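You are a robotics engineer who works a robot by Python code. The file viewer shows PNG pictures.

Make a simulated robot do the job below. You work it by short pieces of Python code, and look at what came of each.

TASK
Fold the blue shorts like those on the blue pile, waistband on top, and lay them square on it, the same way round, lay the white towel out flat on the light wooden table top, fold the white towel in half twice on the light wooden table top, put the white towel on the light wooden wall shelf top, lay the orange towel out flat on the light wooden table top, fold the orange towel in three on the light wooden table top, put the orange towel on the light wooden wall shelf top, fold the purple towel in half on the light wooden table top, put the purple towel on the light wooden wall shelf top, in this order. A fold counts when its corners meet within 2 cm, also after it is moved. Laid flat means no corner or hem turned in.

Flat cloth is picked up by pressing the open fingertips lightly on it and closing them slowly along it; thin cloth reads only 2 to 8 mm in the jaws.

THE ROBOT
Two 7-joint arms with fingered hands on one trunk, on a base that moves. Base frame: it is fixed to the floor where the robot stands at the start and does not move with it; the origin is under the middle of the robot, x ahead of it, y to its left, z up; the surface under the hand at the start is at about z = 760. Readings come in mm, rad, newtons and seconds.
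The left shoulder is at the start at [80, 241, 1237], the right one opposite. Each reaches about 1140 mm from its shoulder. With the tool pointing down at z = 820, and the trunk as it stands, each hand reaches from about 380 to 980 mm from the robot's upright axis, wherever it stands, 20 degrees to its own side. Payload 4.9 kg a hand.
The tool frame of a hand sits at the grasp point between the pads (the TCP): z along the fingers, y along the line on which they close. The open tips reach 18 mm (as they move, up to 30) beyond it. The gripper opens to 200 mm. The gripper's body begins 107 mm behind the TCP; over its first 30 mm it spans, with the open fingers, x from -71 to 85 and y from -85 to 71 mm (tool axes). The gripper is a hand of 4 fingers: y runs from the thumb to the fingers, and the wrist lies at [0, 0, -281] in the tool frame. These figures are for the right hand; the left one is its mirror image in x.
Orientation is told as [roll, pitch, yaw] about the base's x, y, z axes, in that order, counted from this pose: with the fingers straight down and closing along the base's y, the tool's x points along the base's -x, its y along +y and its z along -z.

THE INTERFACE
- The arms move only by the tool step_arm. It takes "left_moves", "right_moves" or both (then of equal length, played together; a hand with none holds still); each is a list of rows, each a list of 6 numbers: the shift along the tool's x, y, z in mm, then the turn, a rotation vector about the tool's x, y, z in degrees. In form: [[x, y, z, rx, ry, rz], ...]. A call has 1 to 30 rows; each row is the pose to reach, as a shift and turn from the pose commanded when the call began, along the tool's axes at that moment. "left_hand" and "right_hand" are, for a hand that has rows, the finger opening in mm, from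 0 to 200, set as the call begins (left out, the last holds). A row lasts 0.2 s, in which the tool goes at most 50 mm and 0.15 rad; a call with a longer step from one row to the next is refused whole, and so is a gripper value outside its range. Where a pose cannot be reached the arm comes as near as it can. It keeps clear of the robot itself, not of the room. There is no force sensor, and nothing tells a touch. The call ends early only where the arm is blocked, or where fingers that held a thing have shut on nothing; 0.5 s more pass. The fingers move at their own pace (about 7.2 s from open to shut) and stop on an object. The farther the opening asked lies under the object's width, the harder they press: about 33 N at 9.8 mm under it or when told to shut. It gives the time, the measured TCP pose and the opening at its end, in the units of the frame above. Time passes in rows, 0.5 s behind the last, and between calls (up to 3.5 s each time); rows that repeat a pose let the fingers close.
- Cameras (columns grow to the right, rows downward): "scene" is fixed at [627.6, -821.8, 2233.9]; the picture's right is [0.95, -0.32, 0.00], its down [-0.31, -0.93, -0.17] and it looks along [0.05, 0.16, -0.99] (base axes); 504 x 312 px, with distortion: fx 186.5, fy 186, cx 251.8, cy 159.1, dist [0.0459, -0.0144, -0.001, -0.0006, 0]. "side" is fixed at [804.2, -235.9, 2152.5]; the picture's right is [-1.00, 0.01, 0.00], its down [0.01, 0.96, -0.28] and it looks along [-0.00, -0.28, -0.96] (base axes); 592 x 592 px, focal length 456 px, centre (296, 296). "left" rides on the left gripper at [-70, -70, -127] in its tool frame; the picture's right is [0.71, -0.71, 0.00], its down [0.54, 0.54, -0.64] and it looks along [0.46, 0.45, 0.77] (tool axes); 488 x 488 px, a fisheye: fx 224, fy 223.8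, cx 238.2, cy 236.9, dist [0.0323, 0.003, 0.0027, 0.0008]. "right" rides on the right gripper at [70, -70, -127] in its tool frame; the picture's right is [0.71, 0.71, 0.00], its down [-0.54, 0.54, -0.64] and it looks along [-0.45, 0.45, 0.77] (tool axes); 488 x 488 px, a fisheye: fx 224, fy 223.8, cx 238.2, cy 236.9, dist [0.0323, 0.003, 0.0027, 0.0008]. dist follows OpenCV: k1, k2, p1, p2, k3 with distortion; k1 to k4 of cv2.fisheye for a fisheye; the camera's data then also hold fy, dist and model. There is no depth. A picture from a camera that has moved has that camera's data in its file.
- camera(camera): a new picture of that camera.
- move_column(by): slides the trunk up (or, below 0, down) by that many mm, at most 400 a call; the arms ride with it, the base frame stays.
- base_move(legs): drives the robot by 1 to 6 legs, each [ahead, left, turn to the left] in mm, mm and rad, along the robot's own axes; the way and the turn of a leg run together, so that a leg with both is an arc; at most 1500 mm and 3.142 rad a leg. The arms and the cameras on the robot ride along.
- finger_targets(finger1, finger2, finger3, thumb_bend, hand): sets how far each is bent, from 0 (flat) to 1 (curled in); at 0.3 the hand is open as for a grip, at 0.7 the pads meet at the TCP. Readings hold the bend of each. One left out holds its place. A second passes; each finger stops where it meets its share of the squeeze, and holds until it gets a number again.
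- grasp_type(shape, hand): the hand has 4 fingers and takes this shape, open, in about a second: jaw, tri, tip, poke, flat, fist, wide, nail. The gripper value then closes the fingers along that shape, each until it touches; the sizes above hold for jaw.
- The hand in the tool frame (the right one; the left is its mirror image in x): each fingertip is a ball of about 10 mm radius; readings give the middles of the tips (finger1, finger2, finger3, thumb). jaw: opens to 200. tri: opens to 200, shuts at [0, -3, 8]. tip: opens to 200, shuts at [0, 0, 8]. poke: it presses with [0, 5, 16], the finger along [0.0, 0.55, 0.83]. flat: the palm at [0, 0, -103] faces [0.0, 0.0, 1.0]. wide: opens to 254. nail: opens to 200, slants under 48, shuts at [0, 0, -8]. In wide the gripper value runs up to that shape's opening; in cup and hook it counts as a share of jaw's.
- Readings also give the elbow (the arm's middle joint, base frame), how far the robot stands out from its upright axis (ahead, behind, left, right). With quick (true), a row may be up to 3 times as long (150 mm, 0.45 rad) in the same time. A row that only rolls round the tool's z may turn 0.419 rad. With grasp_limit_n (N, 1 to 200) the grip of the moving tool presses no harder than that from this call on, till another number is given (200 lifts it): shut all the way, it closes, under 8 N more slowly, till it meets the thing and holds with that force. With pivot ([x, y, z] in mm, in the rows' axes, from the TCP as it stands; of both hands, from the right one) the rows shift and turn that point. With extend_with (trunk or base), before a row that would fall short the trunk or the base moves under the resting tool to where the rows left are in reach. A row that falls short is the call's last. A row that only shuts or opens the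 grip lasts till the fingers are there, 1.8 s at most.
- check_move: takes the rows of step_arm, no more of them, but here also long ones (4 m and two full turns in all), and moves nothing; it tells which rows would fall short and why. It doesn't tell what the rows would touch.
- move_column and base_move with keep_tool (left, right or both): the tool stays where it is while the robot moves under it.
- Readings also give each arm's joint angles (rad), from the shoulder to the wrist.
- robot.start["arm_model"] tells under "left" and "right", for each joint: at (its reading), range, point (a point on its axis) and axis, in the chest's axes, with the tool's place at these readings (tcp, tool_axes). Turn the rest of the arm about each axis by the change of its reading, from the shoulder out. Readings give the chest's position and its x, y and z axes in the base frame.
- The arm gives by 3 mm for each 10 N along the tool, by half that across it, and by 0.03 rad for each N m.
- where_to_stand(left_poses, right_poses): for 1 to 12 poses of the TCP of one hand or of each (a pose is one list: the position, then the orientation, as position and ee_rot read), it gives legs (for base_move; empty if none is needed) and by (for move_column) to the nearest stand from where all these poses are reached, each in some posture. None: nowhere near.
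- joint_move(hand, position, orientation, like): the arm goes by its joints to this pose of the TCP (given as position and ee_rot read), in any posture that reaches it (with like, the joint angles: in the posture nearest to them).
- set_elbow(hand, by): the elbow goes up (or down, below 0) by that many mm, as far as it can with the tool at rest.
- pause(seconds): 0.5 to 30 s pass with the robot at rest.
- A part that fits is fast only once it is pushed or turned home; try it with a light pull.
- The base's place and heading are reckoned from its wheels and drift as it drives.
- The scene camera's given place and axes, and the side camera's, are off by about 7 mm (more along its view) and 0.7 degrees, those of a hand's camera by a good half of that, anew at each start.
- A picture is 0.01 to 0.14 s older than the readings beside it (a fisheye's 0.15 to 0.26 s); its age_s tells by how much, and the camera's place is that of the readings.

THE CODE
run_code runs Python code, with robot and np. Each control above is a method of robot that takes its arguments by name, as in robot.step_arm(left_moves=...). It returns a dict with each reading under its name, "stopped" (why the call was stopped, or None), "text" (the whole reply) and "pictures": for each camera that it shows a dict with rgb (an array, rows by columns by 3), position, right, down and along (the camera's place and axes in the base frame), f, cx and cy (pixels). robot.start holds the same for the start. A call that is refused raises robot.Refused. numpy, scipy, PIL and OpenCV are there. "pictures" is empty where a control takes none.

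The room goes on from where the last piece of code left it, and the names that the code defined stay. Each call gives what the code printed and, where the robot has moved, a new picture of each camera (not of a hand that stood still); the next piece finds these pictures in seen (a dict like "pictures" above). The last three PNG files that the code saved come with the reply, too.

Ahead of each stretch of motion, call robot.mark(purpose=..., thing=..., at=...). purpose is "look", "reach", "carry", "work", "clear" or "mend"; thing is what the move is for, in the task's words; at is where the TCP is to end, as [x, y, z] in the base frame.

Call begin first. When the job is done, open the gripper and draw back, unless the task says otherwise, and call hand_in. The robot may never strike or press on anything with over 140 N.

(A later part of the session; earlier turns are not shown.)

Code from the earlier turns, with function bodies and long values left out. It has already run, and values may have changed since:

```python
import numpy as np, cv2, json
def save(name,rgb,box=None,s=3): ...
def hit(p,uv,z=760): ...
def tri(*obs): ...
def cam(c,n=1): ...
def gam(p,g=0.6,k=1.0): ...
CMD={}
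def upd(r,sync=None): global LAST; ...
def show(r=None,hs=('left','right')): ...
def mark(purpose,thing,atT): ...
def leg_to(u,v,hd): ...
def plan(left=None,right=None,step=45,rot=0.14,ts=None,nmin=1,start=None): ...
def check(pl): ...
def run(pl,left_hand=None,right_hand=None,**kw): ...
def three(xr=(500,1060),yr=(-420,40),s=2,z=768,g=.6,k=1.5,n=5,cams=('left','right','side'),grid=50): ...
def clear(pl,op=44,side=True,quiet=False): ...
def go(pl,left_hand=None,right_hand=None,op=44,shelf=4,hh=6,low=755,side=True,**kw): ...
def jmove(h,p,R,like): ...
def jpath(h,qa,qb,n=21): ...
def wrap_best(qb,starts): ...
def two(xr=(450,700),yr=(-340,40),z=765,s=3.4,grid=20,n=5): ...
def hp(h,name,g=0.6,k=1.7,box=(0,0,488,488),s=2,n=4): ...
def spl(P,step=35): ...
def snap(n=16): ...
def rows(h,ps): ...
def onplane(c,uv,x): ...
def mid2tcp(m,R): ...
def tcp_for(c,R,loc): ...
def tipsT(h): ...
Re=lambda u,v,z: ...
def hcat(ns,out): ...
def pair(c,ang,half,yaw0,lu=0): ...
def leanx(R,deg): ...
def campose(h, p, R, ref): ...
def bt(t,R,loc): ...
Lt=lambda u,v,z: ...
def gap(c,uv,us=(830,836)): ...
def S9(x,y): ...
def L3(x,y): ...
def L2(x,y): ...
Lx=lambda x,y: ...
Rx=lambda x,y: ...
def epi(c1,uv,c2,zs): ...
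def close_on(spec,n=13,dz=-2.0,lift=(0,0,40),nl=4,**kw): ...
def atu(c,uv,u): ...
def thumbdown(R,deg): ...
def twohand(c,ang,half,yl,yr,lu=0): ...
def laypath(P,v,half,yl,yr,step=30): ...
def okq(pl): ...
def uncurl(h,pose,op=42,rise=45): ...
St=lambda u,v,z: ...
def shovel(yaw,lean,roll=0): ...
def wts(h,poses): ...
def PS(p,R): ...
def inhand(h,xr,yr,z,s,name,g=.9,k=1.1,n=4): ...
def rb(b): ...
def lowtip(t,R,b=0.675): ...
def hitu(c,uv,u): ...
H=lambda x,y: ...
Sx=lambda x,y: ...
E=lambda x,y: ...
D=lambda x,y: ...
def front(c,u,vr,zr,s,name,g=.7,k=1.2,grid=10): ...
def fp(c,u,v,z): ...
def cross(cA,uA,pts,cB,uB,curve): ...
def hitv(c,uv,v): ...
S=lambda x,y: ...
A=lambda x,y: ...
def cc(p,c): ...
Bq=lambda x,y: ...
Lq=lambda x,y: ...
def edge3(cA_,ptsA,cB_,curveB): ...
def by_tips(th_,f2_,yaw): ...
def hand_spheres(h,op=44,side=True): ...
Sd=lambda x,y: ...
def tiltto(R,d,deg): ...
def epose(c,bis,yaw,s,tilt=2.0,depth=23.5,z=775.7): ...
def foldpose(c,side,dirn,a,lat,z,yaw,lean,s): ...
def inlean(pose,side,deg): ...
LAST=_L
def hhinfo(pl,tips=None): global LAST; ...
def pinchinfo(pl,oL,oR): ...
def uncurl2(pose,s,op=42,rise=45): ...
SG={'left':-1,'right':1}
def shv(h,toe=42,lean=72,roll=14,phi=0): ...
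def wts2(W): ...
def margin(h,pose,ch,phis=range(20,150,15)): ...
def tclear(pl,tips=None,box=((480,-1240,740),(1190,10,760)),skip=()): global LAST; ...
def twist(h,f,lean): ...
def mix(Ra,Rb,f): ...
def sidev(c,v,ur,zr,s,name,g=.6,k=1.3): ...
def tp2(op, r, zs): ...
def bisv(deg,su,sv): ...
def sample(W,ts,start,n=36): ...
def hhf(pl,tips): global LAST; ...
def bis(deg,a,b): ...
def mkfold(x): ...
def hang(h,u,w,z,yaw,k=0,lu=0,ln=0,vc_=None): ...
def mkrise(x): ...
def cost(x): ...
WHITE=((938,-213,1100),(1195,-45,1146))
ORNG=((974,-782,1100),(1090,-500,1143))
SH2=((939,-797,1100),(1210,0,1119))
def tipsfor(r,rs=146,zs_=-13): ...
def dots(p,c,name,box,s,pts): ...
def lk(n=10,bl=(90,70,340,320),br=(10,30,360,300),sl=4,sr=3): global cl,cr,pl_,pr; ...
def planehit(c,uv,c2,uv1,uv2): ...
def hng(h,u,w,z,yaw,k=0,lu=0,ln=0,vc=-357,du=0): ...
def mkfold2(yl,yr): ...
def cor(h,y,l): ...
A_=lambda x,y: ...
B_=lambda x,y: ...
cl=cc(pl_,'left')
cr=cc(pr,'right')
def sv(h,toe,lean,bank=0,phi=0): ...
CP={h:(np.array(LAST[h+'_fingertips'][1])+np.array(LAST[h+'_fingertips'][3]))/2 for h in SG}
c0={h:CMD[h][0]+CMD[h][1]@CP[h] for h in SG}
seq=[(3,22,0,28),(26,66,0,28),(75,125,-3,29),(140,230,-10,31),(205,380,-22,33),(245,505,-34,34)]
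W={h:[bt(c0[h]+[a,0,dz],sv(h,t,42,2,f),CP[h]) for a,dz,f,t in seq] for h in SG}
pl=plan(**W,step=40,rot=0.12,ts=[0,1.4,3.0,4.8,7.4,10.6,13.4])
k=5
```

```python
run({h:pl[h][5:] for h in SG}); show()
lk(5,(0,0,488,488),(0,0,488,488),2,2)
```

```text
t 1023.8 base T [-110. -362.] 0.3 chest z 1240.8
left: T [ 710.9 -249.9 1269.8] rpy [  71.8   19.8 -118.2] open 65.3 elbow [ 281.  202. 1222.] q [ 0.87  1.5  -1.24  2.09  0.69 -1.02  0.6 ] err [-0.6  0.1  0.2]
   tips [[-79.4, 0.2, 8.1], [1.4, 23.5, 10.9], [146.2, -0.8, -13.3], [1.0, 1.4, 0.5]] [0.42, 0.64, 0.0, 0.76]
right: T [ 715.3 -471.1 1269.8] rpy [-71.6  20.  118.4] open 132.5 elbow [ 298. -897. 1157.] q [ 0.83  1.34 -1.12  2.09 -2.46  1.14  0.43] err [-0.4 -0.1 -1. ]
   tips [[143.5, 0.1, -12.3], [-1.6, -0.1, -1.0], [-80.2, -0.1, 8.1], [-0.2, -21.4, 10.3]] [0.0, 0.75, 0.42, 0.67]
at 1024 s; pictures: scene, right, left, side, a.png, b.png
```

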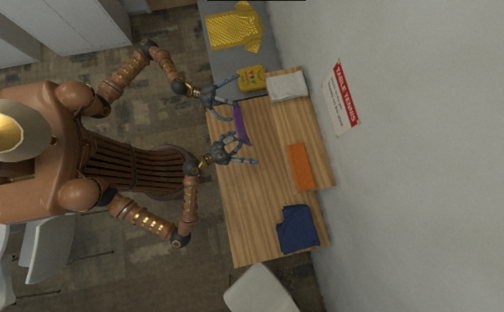

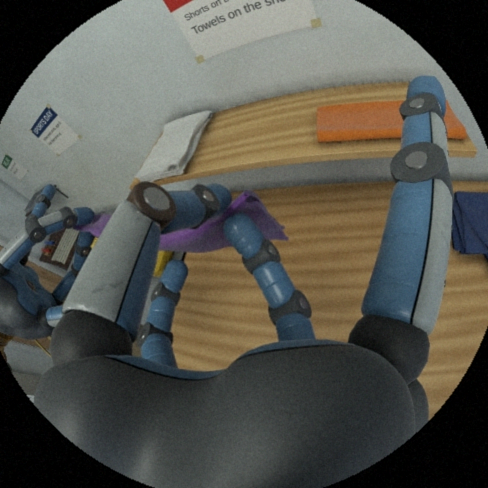

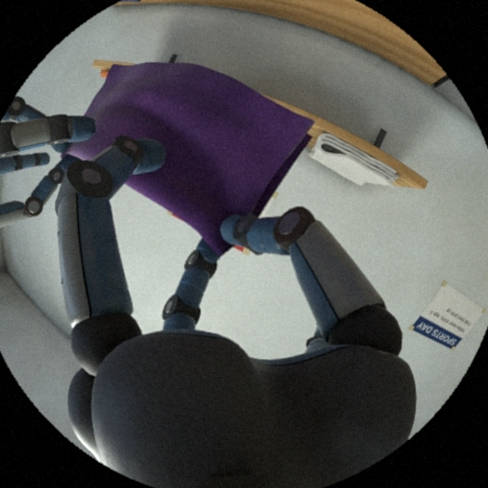

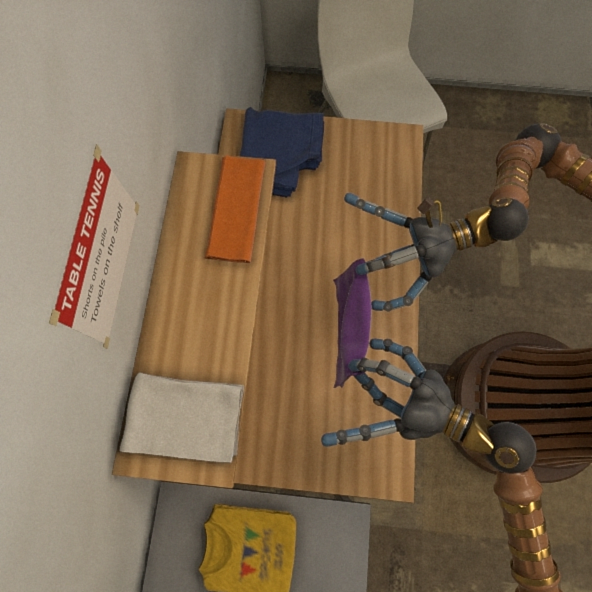

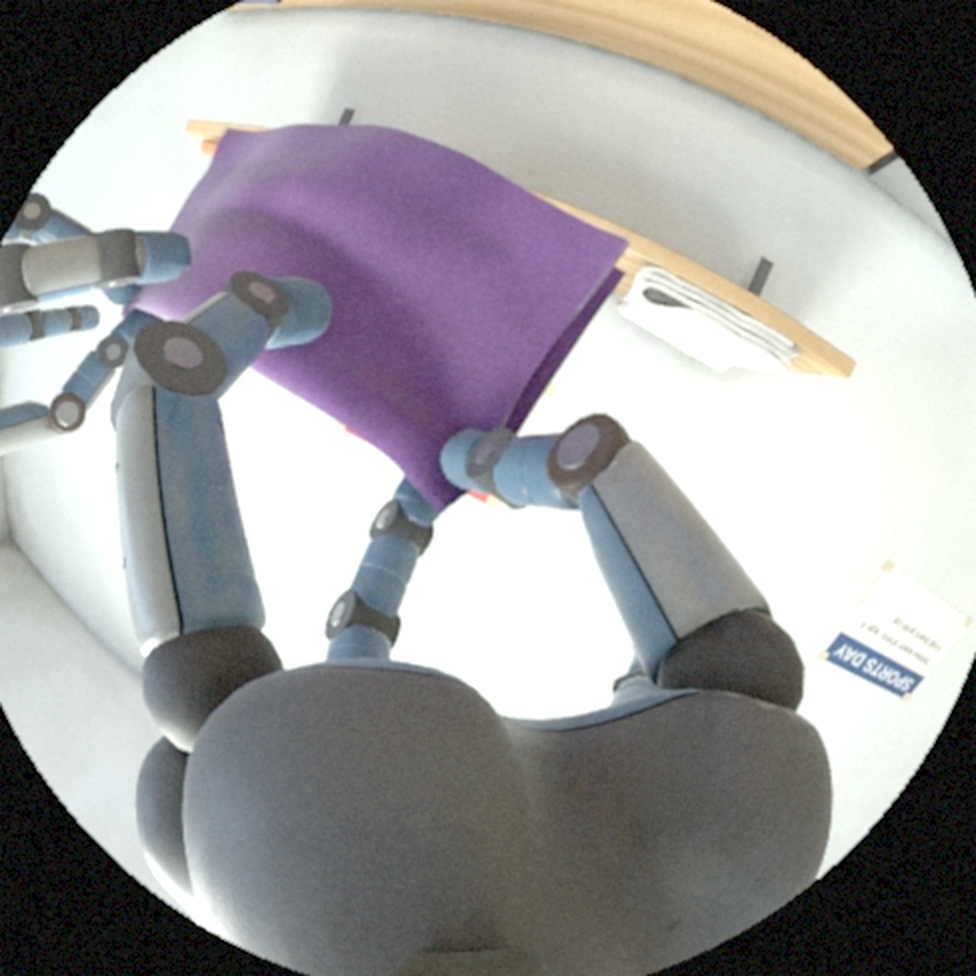

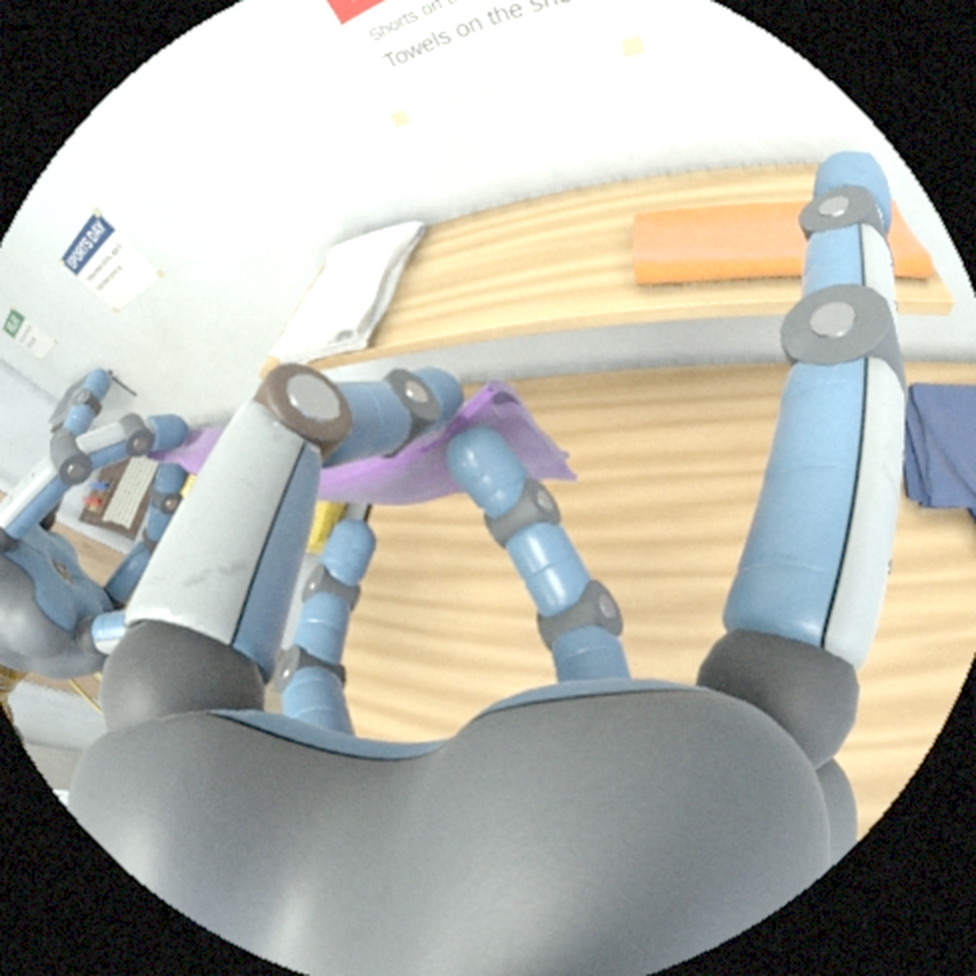

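```python
ps=cam('side',10); cs_=cc(ps,'side')
save('c.png',gam(ps,.6,1.3)['rgb'],(310,240,410,400),7)
lk(10,(70,40,340,280),(60,160,320,280),4,4)
print(tipsT('left'),tipsT('right'))
```

```text
[[ 682.8 -318.7 1240.7]
 [ 724.1 -262.7 1288.1]
 [ 764.  -123.6 1322.6]
 [ 712.  -249.8 1271.2]] [[ 768.4 -594.1 1322.4]
 [ 713.7 -470.1 1269.6]
 [ 686.6 -401.8 1240.1]
 [ 726.9 -457.9 1285.8]]
at 1024 s; pictures: c.png, a.png, b.png
```

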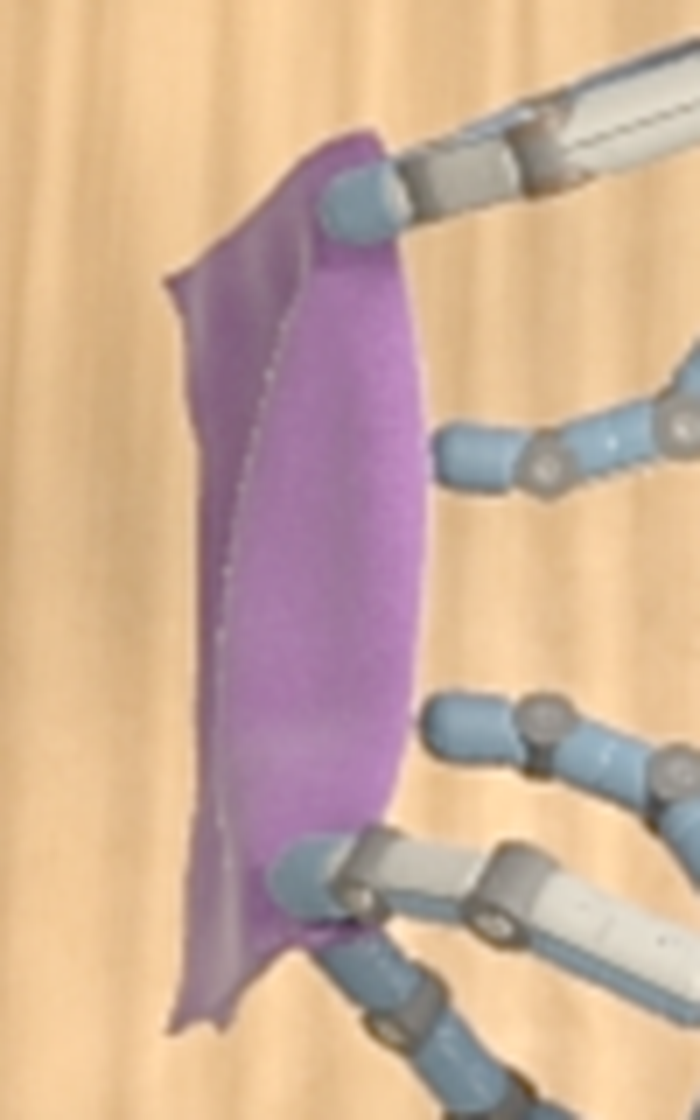

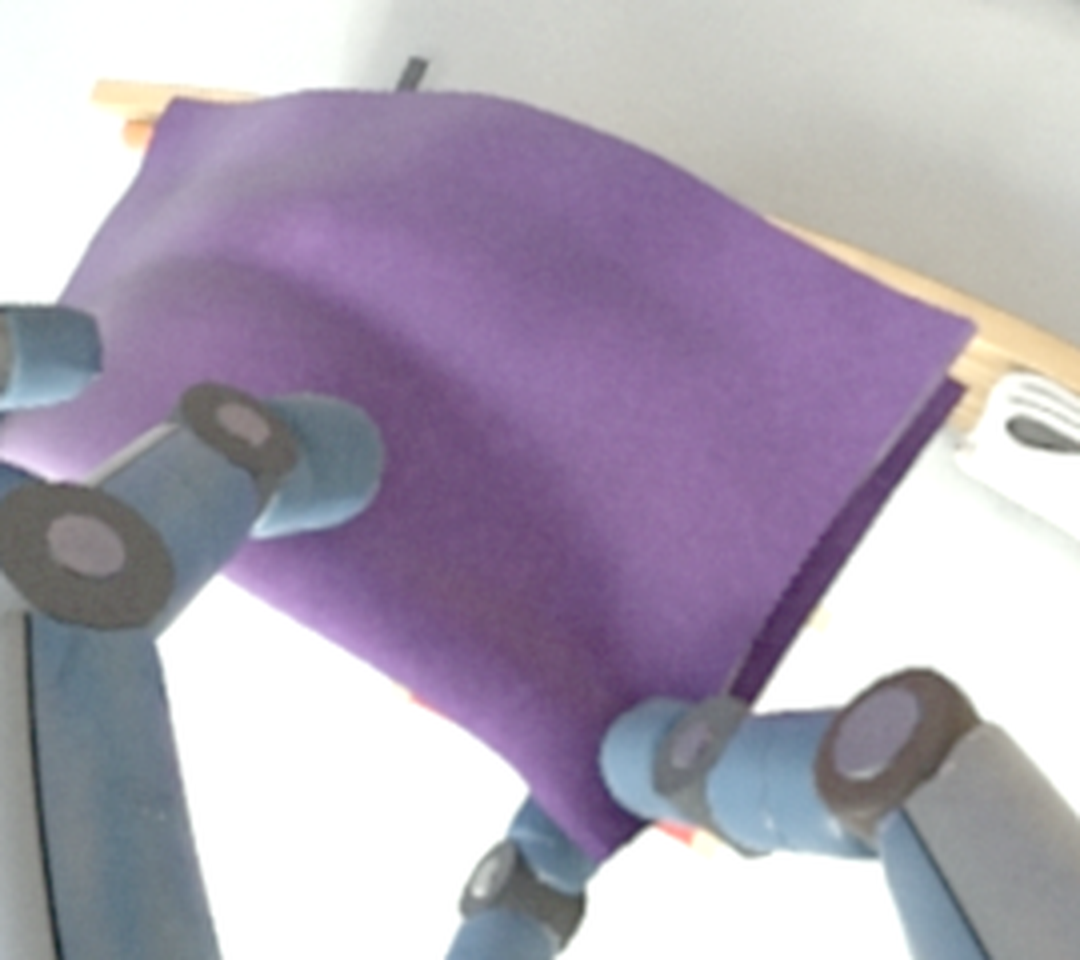

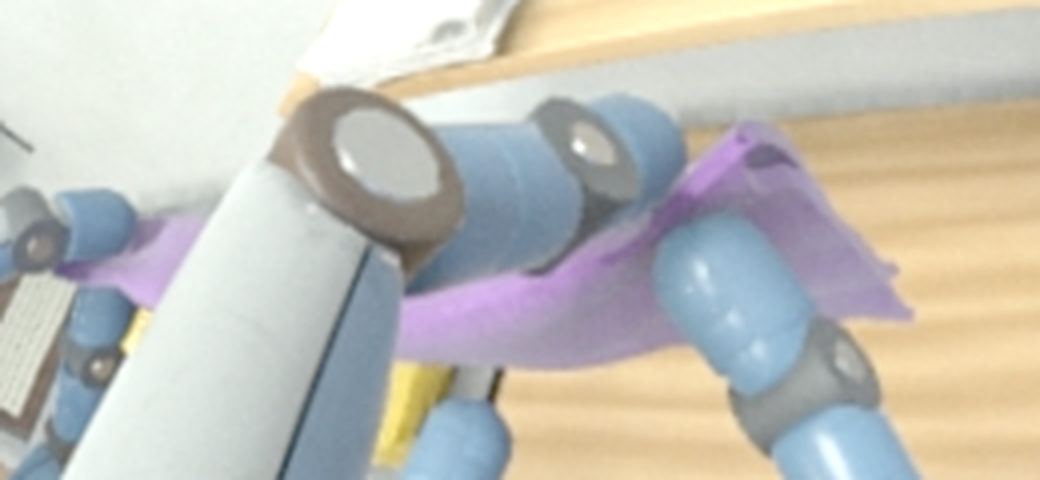

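```python
A=lambda x,y:(70+x/4,40+y/4); Bq=lambda x,y:(60+x/4,160+y/4); Cq=lambda x,y:(310+x/7,240+y/7)
print('L lower',tri((cl,A(976,325)),(cs_,Cq(222,1030))))
print('L upper',tri((cl,A(965,385)),(cs_,Cq(170,1033))))
print('R lower',tri((cl,A(174,98)),(cr,Bq(915,317))))
print('R upper',tri((cs_,Cq(166,280)),(cr,Bq(899,270))))
print('R lower2',tri((cs_,Cq(166,280)),(cr,Bq(915,317))))
print('L spine',tri((cl,A(598,862)),(cr,Bq(58,270))))
print('R spine',tri((cs_,Cq(372,130)),(cr,Bq(745,122))))
for h in SG: print(h,CMD[h][0]+CMD[h][1]@CP[h])
```

```text
L lower (array([ 736.01181248, -232.5307165 , 1169.74764694]), [0.1592533858017767, 0.15925338580181464])
L upper (array([ 752.28559086, -229.14970813, 1178.80046069]), [0.006716945984217009, 0.006716945984292917])
R lower (array([ 759.91766764, -479.57049272, 1163.82298221]), [1.2320304366164383, 1.2320304366164667])
R upper (array([ 774.36165532, -472.81363045, 1163.09950836]), [0.579933217348093, 0.5799332173483606])
R lower2 (array([ 771.02520934, -476.68824933, 1144.43305124]), [2.838470893585636, 2.8384708935857423])
L spine (array([ 703.57068999, -253.42442859, 1291.15588196]), [1.9641178705119557, 1.9641178705118438])
R spine (array([ 726.21055759, -482.76873839, 1290.23795032]), [1.9717182376687825, 1.9717182376688243])
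left [ 717.7902191  -256.72036442 1277.50380636]
right [ 721.55909208 -465.54892515 1278.16286422]
at 1024 s; pictures: none, as the robot has not moved
```

```python
def pp(h,u,z,toe,lean,bank,phi,v0=-357,sep=209):
    return bt([u+(1.9 if h=='right' else -1.9),v0-SG[h]*sep/2,z],sv(h,toe,lean,bank,phi),CP[h])
for prm in [(28,42,2,0),(28,42,6,0),(34,42,6,0),(34,42,6,-8),(34,42,10,0),(34,50,6,0),(20,45,6,0),(20,50,6,0),(34,42,2,-34)]:
    q={h:[pp(h,985,1139,*prm)] for h in SG}
    print(prm,'shelf',tclear(q,None,SH2),'W',tclear(q,None,WHITE)['left'],'O',tclear(q,None,ORNG)['right'])
    print('    ',[(q[h][0][0]+np.array(LAST[h+'_fingertips'])@q[h][0][1].T).round(0).tolist() for h in SG])
```

```text
(28, 42, 2, 0) shelf {'left': [(-2, 6)], 'right': [(-2, 20)]} W [(-5, 20)] O [(-3, 6)]
     [[[941.0, -319.0, 1127.0], [995.0, -257.0, 1144.0], [1033.0, -114.0, 1150.0], [975.0, -247.0, 1137.0]], [[1037.0, -596.0, 1150.0], [976.0, -465.0, 1137.0], [945.0, -393.0, 1127.0], [997.0, -455.0, 1143.0]]]
(28, 42, 6, 0) shelf {'left': [(-7, 6)], 'right': [(-7, 20)]} W [(5, 20)] O [(7, 6)]
     [[[941.0, -318.0, 1122.0], [995.0, -258.0, 1144.0], [1032.0, -115.0, 1161.0], [975.0, -246.0, 1137.0]], [[1037.0, -595.0, 1160.0], [976.0, -465.0, 1137.0], [945.0, -394.0, 1122.0], [997.0, -455.0, 1143.0]]]
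(34, 42, 6, 0) shelf {'left': [(-5, 6)], 'right': [(-7, 20)]} W [(0, 25)] O [(7, 6)]
     [[[934.0, -314.0, 1122.0], [994.0, -259.0, 1144.0], [1046.0, -121.0, 1161.0], [975.0, -246.0, 1137.0]], [[1050.0, -589.0, 1160.0], [977.0, -466.0, 1137.0], [938.0, -398.0, 1122.0], [996.0, -454.0, 1143.0]]]
(34, 42, 6, -8) shelf {'left': [(-8, 6)], 'right': [(-12, 20)]} W [(-1, 25)] O [(15, 12)]
     [[[937.0, -314.0, 1115.0], [994.0, -259.0, 1145.0], [1043.0, -121.0, 1169.0], [976.0, -246.0, 1136.0]], [[1047.0, -589.0, 1169.0], [977.0, -466.0, 1135.0], [941.0, -398.0, 1115.0], [996.0, -454.0, 1144.0]]]
(34, 42, 10, 0) shelf {'left': [(-6, 6)], 'right': [(-10, 20)]} W [(0, 25)] O [(16, 12)]
     [[[935.0, -312.0, 1116.0], [994.0, -259.0, 1144.0], [1045.0, -122.0, 1171.0], [975.0, -245.0, 1137.0]], [[1049.0, -588.0, 1170.0], [977.0, -466.0, 1137.0], [939.0, -400.0, 1116.0], [996.0, -453.0, 1143.0]]]
(34, 50, 6, 0) shelf {'left': [(-6, 6)], 'right': [(-8, 20)]} W [(-2, 25)] O [(5, 6)]
     [[[936.0, -314.0, 1121.0], [994.0, -259.0, 1145.0], [1046.0, -120.0, 1158.0], [976.0, -246.0, 1135.0]], [[1050.0, -590.0, 1157.0], [977.0, -466.0, 1135.0], [939.0, -398.0, 1121.0], [996.0, -454.0, 1144.0]]]
(20, 45, 6, 0) shelf {'left': [(-8, 6)], 'right': [(-7, 20)]} W [(4, 20)] O [(6, 6)]
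     [[[951.0, -324.0, 1121.0], [995.0, -256.0, 1144.0], [1012.0, -109.0, 1159.0], [974.0, -248.0, 1136.0]], [[1017.0, -601.0, 1159.0], [976.0, -463.0, 1136.0], [955.0, -388.0, 1122.0], [998.0, -456.0, 1143.0]]]
(20, 50, 6, 0) shelf {'left': [(-8, 6)], 'right': [(-8, 20)]} W [(2, 20)] O [(5, 6)]
     [[[952.0, -324.0, 1121.0], [995.0, -256.0, 1145.0], [1012.0, -109.0, 1158.0], [974.0, -248.0, 1135.0]], [[1017.0, -601.0, 1157.0], [976.0, -463.0, 1135.0], [956.0, -388.0, 1121.0], [997.0, -456.0, 1144.0]]]
(34, 42, 2, -34) shelf {'left': [(-14, 26)], 'right': [(-14, 11)]} W [(-10, 25)] O [(10, 12)]
     [[[949.0, -314.0, 1102.0], [990.0, -259.0, 1149.0], [1030.0, -120.0, 1184.0], [978.0, -246.0, 1132.0]], [[1034.0, -590.0, 1184.0], [979.0, -466.0, 1131.0], [953.0, -398.0, 1102.0], [993.0, -454.0, 1148.0]]]
at 1024 s; pictures: none, as the robot has not moved
```

```python
upd(robot.base_move(legs=[leg_to(130,-358,0)]),['left','right']); show()
lk(8,(0,0,488,488),(0,0,488,488),2,2)
```

```text
t 1026.8 base T [ 128. -358.] 0.4 chest z 1240.9
left: T [ 948.7 -247.3 1271.2] rpy [  71.9   19.9 -118.2] open 65.3 elbow [ 521.  205. 1222.] q [ 0.88  1.5  -1.24  2.1   0.69 -1.02  0.61] err [0. 0. 0.]
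   tips [[-79.4, 0.2, 8.1], [1.4, 23.5, 10.9], [146.2, -0.8, -13.3], [1.0, 1.4, 0.5]] [0.42, 0.64, 0.0, 0.76]
right: T [ 953.2 -469.  1271.8] rpy [-71.7  20.  118.2] open 132.5 elbow [ 537. -894. 1157.] q [ 0.83  1.34 -1.12  2.09 -2.46  1.14  0.44] err [0. 0. 0.]
   tips [[143.5, 0.1, -12.3], [-1.6, -0.1, -1.0], [-80.2, -0.1, 8.1], [-0.2, -21.4, 10.3]] [0.0, 0.75, 0.42, 0.67]
at 1028 s; pictures: scene, right, left, side, a.png, b.png
```

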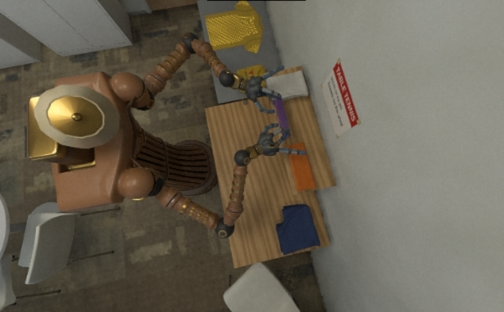

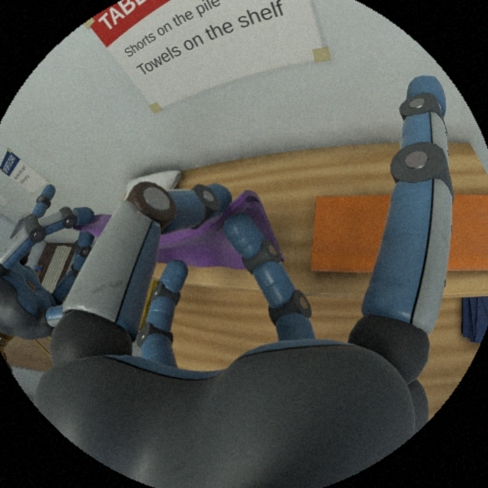

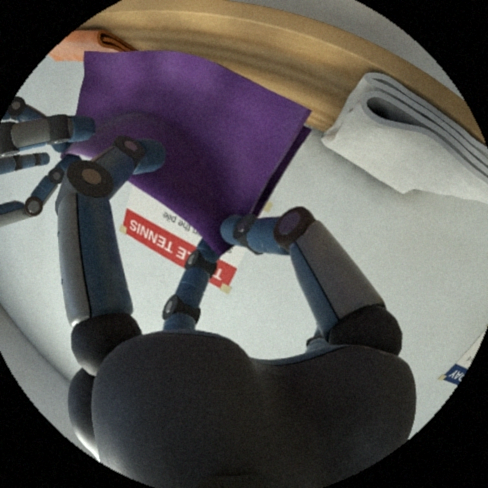

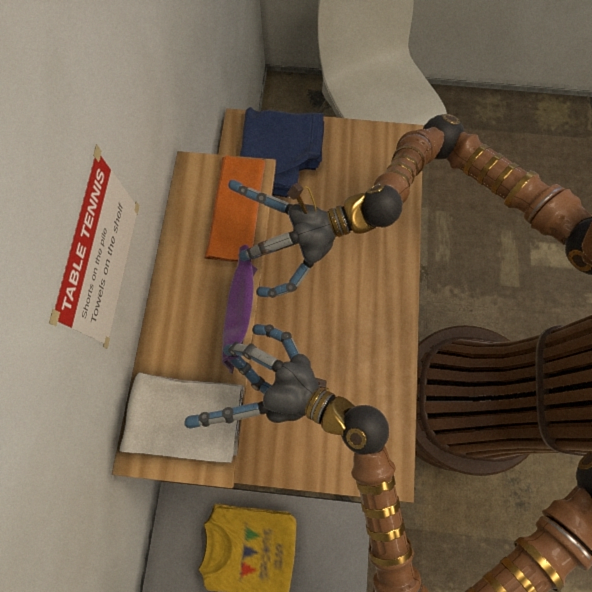

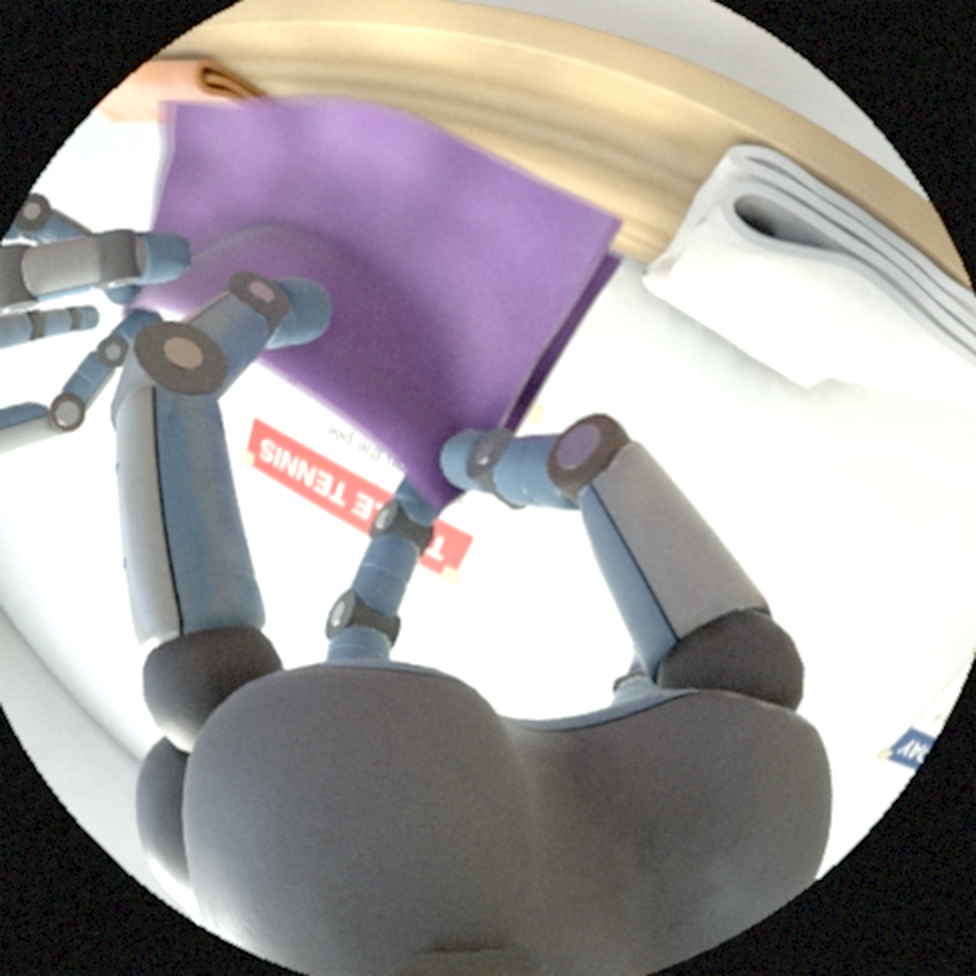

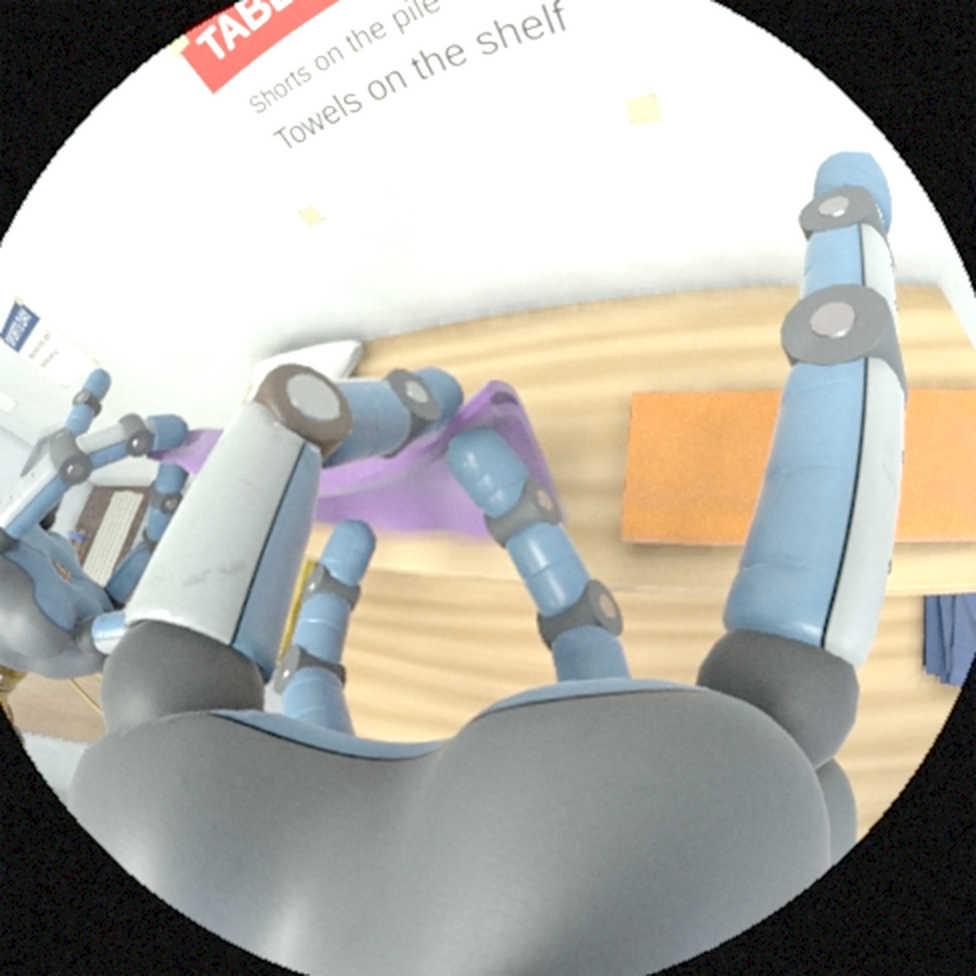

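```python
o=three((880,1230),(-620,-100),2,1119,n=8)
A=lambda x,y:(x/2,y/2)
print('orange front-left',hit(cr,A(622,541),1125),'back-left',hit(cr,A(632,394),1135))
print('white front-right',hit(cl,A(733,146),1121))
print('R lower',tri((cl,A(164,102)),(cr,A(567,527))))
```

```text
orange front-left [ 975.93558065 -502.06539544 1125.        ] back-left [1081.2847516  -502.40602576 1135.        ]
white front-right [ 956.44080489 -209.26961656 1121.        ]
R lower (array([ 960.16825236, -481.40071649, 1167.72137299]), [7.136451371597153, 7.13645137159694])
at 1030 s; pictures: a.png, b.png, c.png
```

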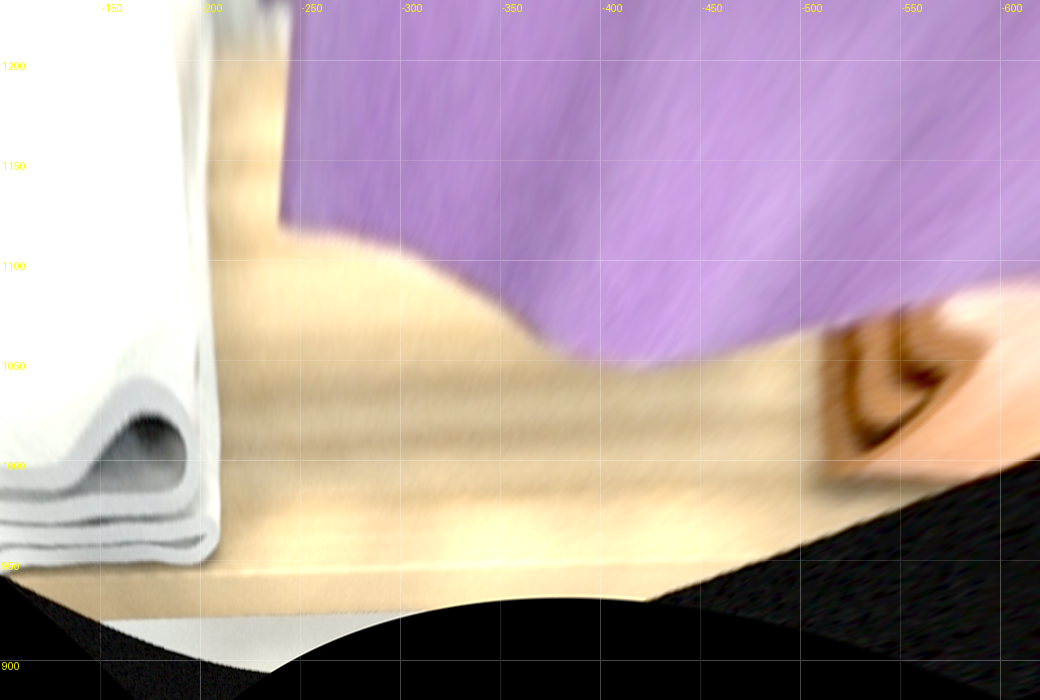

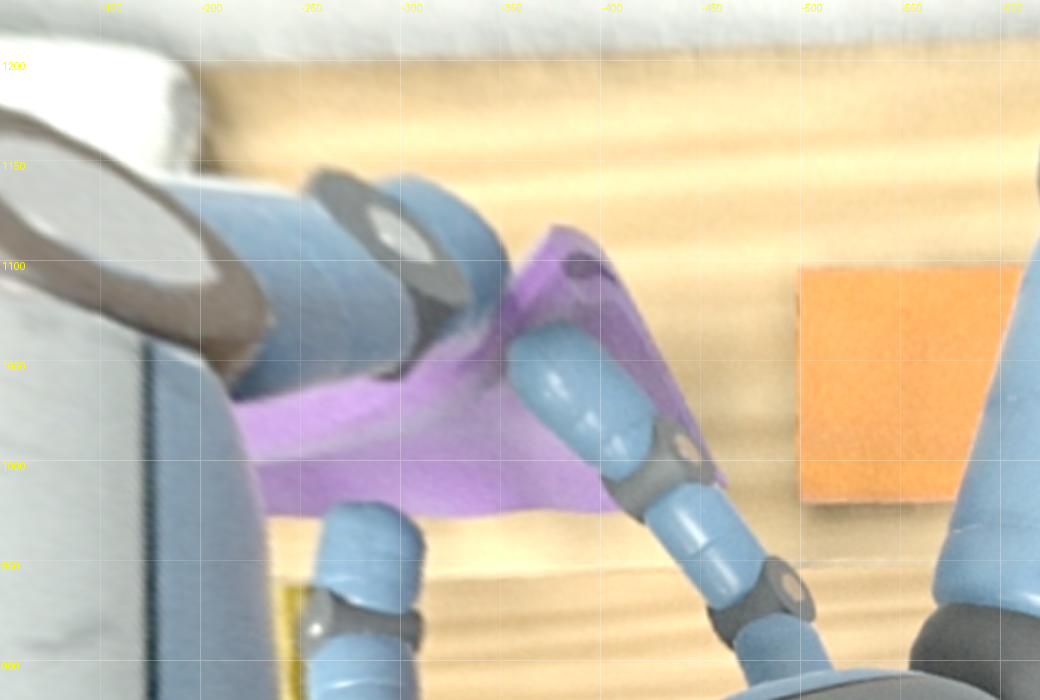

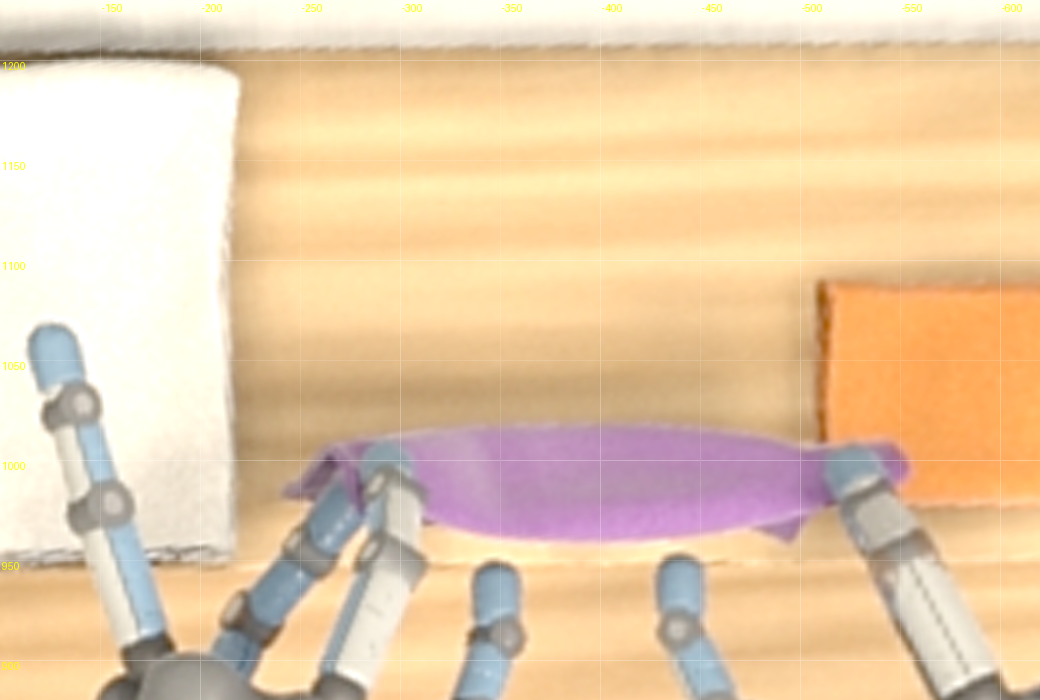

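```python
W=[(1075,1274,34,42,2,-34),(1116,1258,34,42,2,-34),(1088,1226,34,42,2,-34),(1040,1192,32,42,2,-33),(1000,1170,30,42,3,-24),(982,1146,28,42,4,-2)]
wp={h:[pp(h,*w,v0=-360) for w in W] for h in SG}
pl=plan(left=wp['left'],right=wp['right'],ts=[0,4,6.5,9,12.5,16,21],nmin=24,step=40,rot=0.1)
print(len(pl['left']))
for h in SG: print(h,[tuple((p+R@CP[h]).round(0)[[0,2]].astype(int)) for p,R in pl[h]])
print('shelf',tclear(pl,None,SH2)); print('W',tclear(pl,None,WHITE)['left']); print('O',tclear(pl,None,ORNG)['right'])
print('wall',tclear(pl,None,((1198,-1000,700),(1300,100,2000))))
print(hhinfo(pl,None) if False else '')
check(pl)
lk(5,(0,0,488,488),(0,0,488,488),1.5,1.5)
```

```text
24
left [(np.int64(966), np.int64(1279)), (np.int64(983), np.int64(1279)), (np.int64(1004), np.int64(1278)), (np.int64(1029), np.int64(1277)), (np.int64(1055), np.int64(1276)), (np.int64(1078), np.int64(1273)), (np.int64(1101), np.int64(1268)), (np.int64(1114), np.int64(1259)), (np.int64(1109), np.int64(1248)), (np.int64(1094), np.int64(1233)), (np.int64(1080), np.int64(1221)), (np.int64(1066), np.int64(1210)), (np.int64(1051), np.int64(1200)), (np.int64(1037), np.int64(1191)), (np.int64(1023), np.int64(1184)), (np.int64(1010), np.int64(1178)), (np.int64(1000), np.int64(1172)), (np.int64(994), np.int64(1166)), (np.int64(988), np.int64(1161)), (np.int64(984), np.int64(1156)), (np.int64(982), np.int64(1152)), (np.int64(980), np.int64(1149)), (np.int64(980), np.int64(1147)), (np.int64(980), np.int64(1146))]
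right [(np.int64(970), np.int64(1279)), (np.int64(987), np.int64(1279)), (np.int64(1008), np.int64(1278)), (np.int64(1033), np.int64(1277)), (np.int64(1059), np.int64(1276)), (np.int64(1082), np.int64(1273)), (np.int64(1105), np.int64(1268)), (np.int64(1118), np.int64(1259)), (np.int64(1112), np.int64(1248)), (np.int64(1098), np.int64(1233)), (np.int64(1084), np.int64(1221)), (np.int64(1070), np.int64(1210)), (np.int64(1055), np.int64(1200)), (np.int64(1041), np.int64(1191)), (np.int64(1027), np.int64(1184)), (np.int64(1014), np.int64(1178)), (np.int64(1004), np.int64(1172)), (np.int64(998), np.int64(1166)), (np.int64(992), np.int64(1161)), (np.int64(988), np.int64(1156)), (np.int64(985), np.int64(1152)), (np.int64(984), np.int64(1149)), (np.int64(984), np.int64(1147)), (np.int64(984), np.int64(1146))]
shelf {'left': [(111, 24), (107, 24), (105, 24), (104, 24), (90, 40), (80, 40), (72, 40), (63, 40), (52, 40), (38, 40), (30, 40), (30, 40), (27, 24), (19, 24), (13, 24), (9, 24), (9, 24), (8, 6), (5, 6), (3, 6), (2, 6), (1, 6), (1, 6), (1, 6)], 'right': [(110, 10), (107, 10), (106, 10), (105, 10), (103, 10), (101, 10), (95, 10), (87, 10), (76, 10), (61, 10), (48, 10), (37, 10), (27, 10), (19, 10), (13, 10), (10, 10), (9, 10), (8, 20), (6, 20), (3, 20), (2, 20), (1, 20), (1, 20), (1, 20)]}
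W [(85, 24), (80, 24), (78, 24), (77, 24), (67, 40), (56, 40), (47, 40), (39, 40), (28, 40), (15, 40), (12, 40), (10, 24), (0, 24), (-8, 24), (-14, 24), (-15, 24), (-4, 24), (-3, 25), (-1, 25), (3, 25), (6, 25), (8, 25), (9, 25), (9, 20)]
O [(100, 11), (94, 11), (86, 10), (81, 10), (79, 10), (77, 10), (71, 10), (63, 10), (52, 10), (37, 10), (24, 10), (13, 10), (3, 10), (-5, 10), (-5, 11), (-1, 11), (7, 12), (8, 12), (11, 12), (15, 12), (18, 12), (17, 6), (13, 6), (11, 6)]
wall {'left': [(175, 20), (159, 20), (137, 20), (112, 20), (86, 20), (63, 20), (40, 20), (27, 20), (32, 20), (47, 20), (61, 20), (76, 20), (92, 20), (107, 20), (121, 20), (134, 20), (144, 20), (149, 20), (154, 20), (157, 20), (158, 20), (159, 20), (159, 20), (158, 20)], 'right': [(171, 6), (154, 6), (133, 6), (108, 6), (82, 6), (59, 6), (36, 6), (24, 6), (29, 6), (43, 6), (57, 6), (72, 6), (88, 6), (103, 6), (117, 6), (130, 6), (140, 6), (145, 6), (150, 6), (153, 6), (154, 6), (155, 6), (155, 6), (155, 6)]}

every row is in reach
left fingertips at the last pose, as now bent (base frame): [[900.0, -420.0, 1129.0], [960.0, -365.0, 1149.0], [1013.0, -227.0, 1163.0], [941.0, -353.0, 1143.0]]
right fingertips at the last pose, as now bent (base frame): [[966.0, -705.0, 1163.0], [920.0, -569.0, 1142.0], [897.0, -494.0, 1129.0], [941.0, -561.0, 1149.0]]
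at 1030 s; pictures: scene, side, a.png, b.png
```

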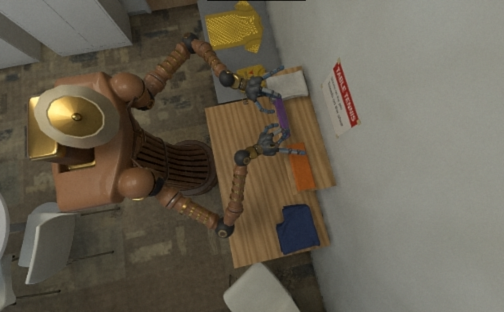

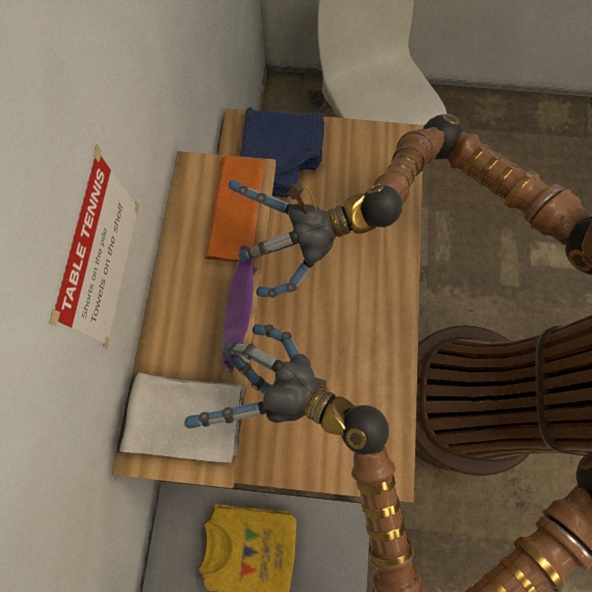

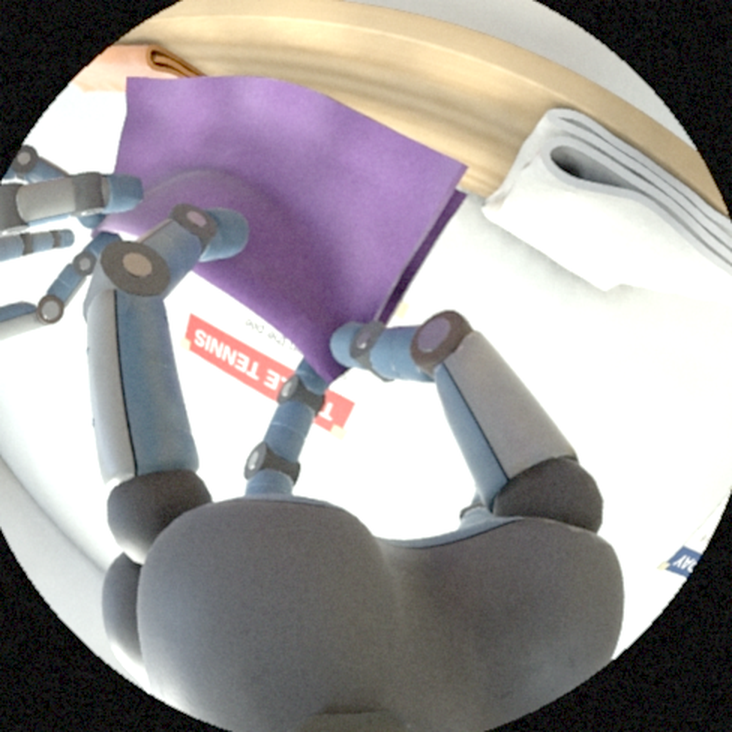

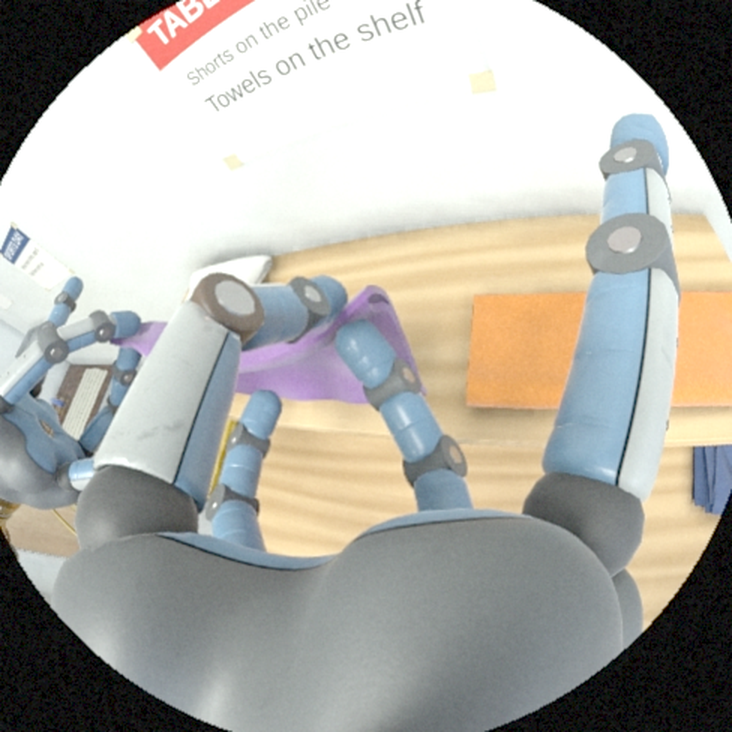

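```python
W=[(1075,1274,34,42,2,-33),(1116,1258,33,42,2,-30),(1088,1227,31,42,2,-24),(1040,1194,29,42,3,-17),(1000,1170,28,42,3,-13),(982,1146,28,42,4,-2)]
wp={h:[pp(h,*w,v0=-360) for w in W] for h in SG}
pl=plan(left=wp['left'],right=wp['right'],ts=[0,4.5,7,9.5,13,16.5,20],nmin=24,step=40,rot=0.1)
print(len(pl['left']))
print([(p+R@CP['left']).round(0)[[0,2]].tolist() for p,R in pl['left']])
print('shelf',{h:[a for a,b in v] for h,v in tclear(pl,None,SH2).items()}); print('W',tclear(pl,None,WHITE)['left']); print('O',tclear(pl,None,ORNG)['right'])
print('wall',{h:min(v) for h,v in tclear(pl,None,((1198,-1000,700),(1300,100,2000))).items()})
check(pl)
```

```text
24
[[964.0, 1279.0], [978.0, 1279.0], [996.0, 1279.0], [1018.0, 1278.0], [1042.0, 1277.0], [1064.0, 1275.0], [1085.0, 1272.0], [1105.0, 1266.0], [1114.0, 1258.0], [1107.0, 1246.0], [1093.0, 1233.0], [1080.0, 1222.0], [1066.0, 1212.0], [1052.0, 1203.0], [1038.0, 1194.0], [1026.0, 1187.0], [1013.0, 1180.0], [1003.0, 1174.0], [995.0, 1167.0], [989.0, 1161.0], [985.0, 1155.0], [982.0, 1151.0], [981.0, 1148.0], [980.0, 1146.0]]
shelf {'left': [111, 108, 105, 105, 98, 88, 82, 77, 73, 68, 64, 60, 53, 46, 40, 33, 27, 22, 16, 11, 7, 4, 2, 1], 'right': [111, 108, 106, 106, 105, 103, 101, 96, 89, 80, 69, 61, 53, 47, 40, 33, 28, 22, 16, 11, 7, 4, 2, 1]}
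W [(85, 24), (81, 24), (78, 24), (78, 24), (77, 40), (65, 40), (57, 40), (52, 40), (49, 40), (45, 40), (42, 24), (33, 24), (26, 24), (19, 24), (13, 24), (7, 24), (1, 24), (2, 25), (0, 25), (2, 25), (5, 25), (7, 25), (9, 25), (9, 20)]
O [(101, 11), (95, 11), (89, 10), (83, 10), (81, 10), (79, 10), (77, 10), (72, 10), (65, 10), (56, 10), (45, 10), (37, 10), (29, 10), (23, 10), (17, 10), (12, 11), (11, 11), (13, 12), (12, 12), (14, 12), (16, 12), (18, 6), (14, 6), (11, 6)]
wall {'left': (26, 20), 'right': (22, 6)}
every row is in reach
left fingertips at the last pose, as now bent (base frame): [[900.0, -420.0, 1129.0], [960.0, -365.0, 1149.0], [1013.0, -227.0, 1163.0], [941.0, -353.0, 1143.0]]
right fingertips at the last pose, as now bent (base frame): [[966.0, -705.0, 1163.0], [920.0, -569.0, 1142.0], [897.0, -494.0, 1129.0], [941.0, -561.0, 1149.0]]
at 1030 s; pictures: scene, side
```

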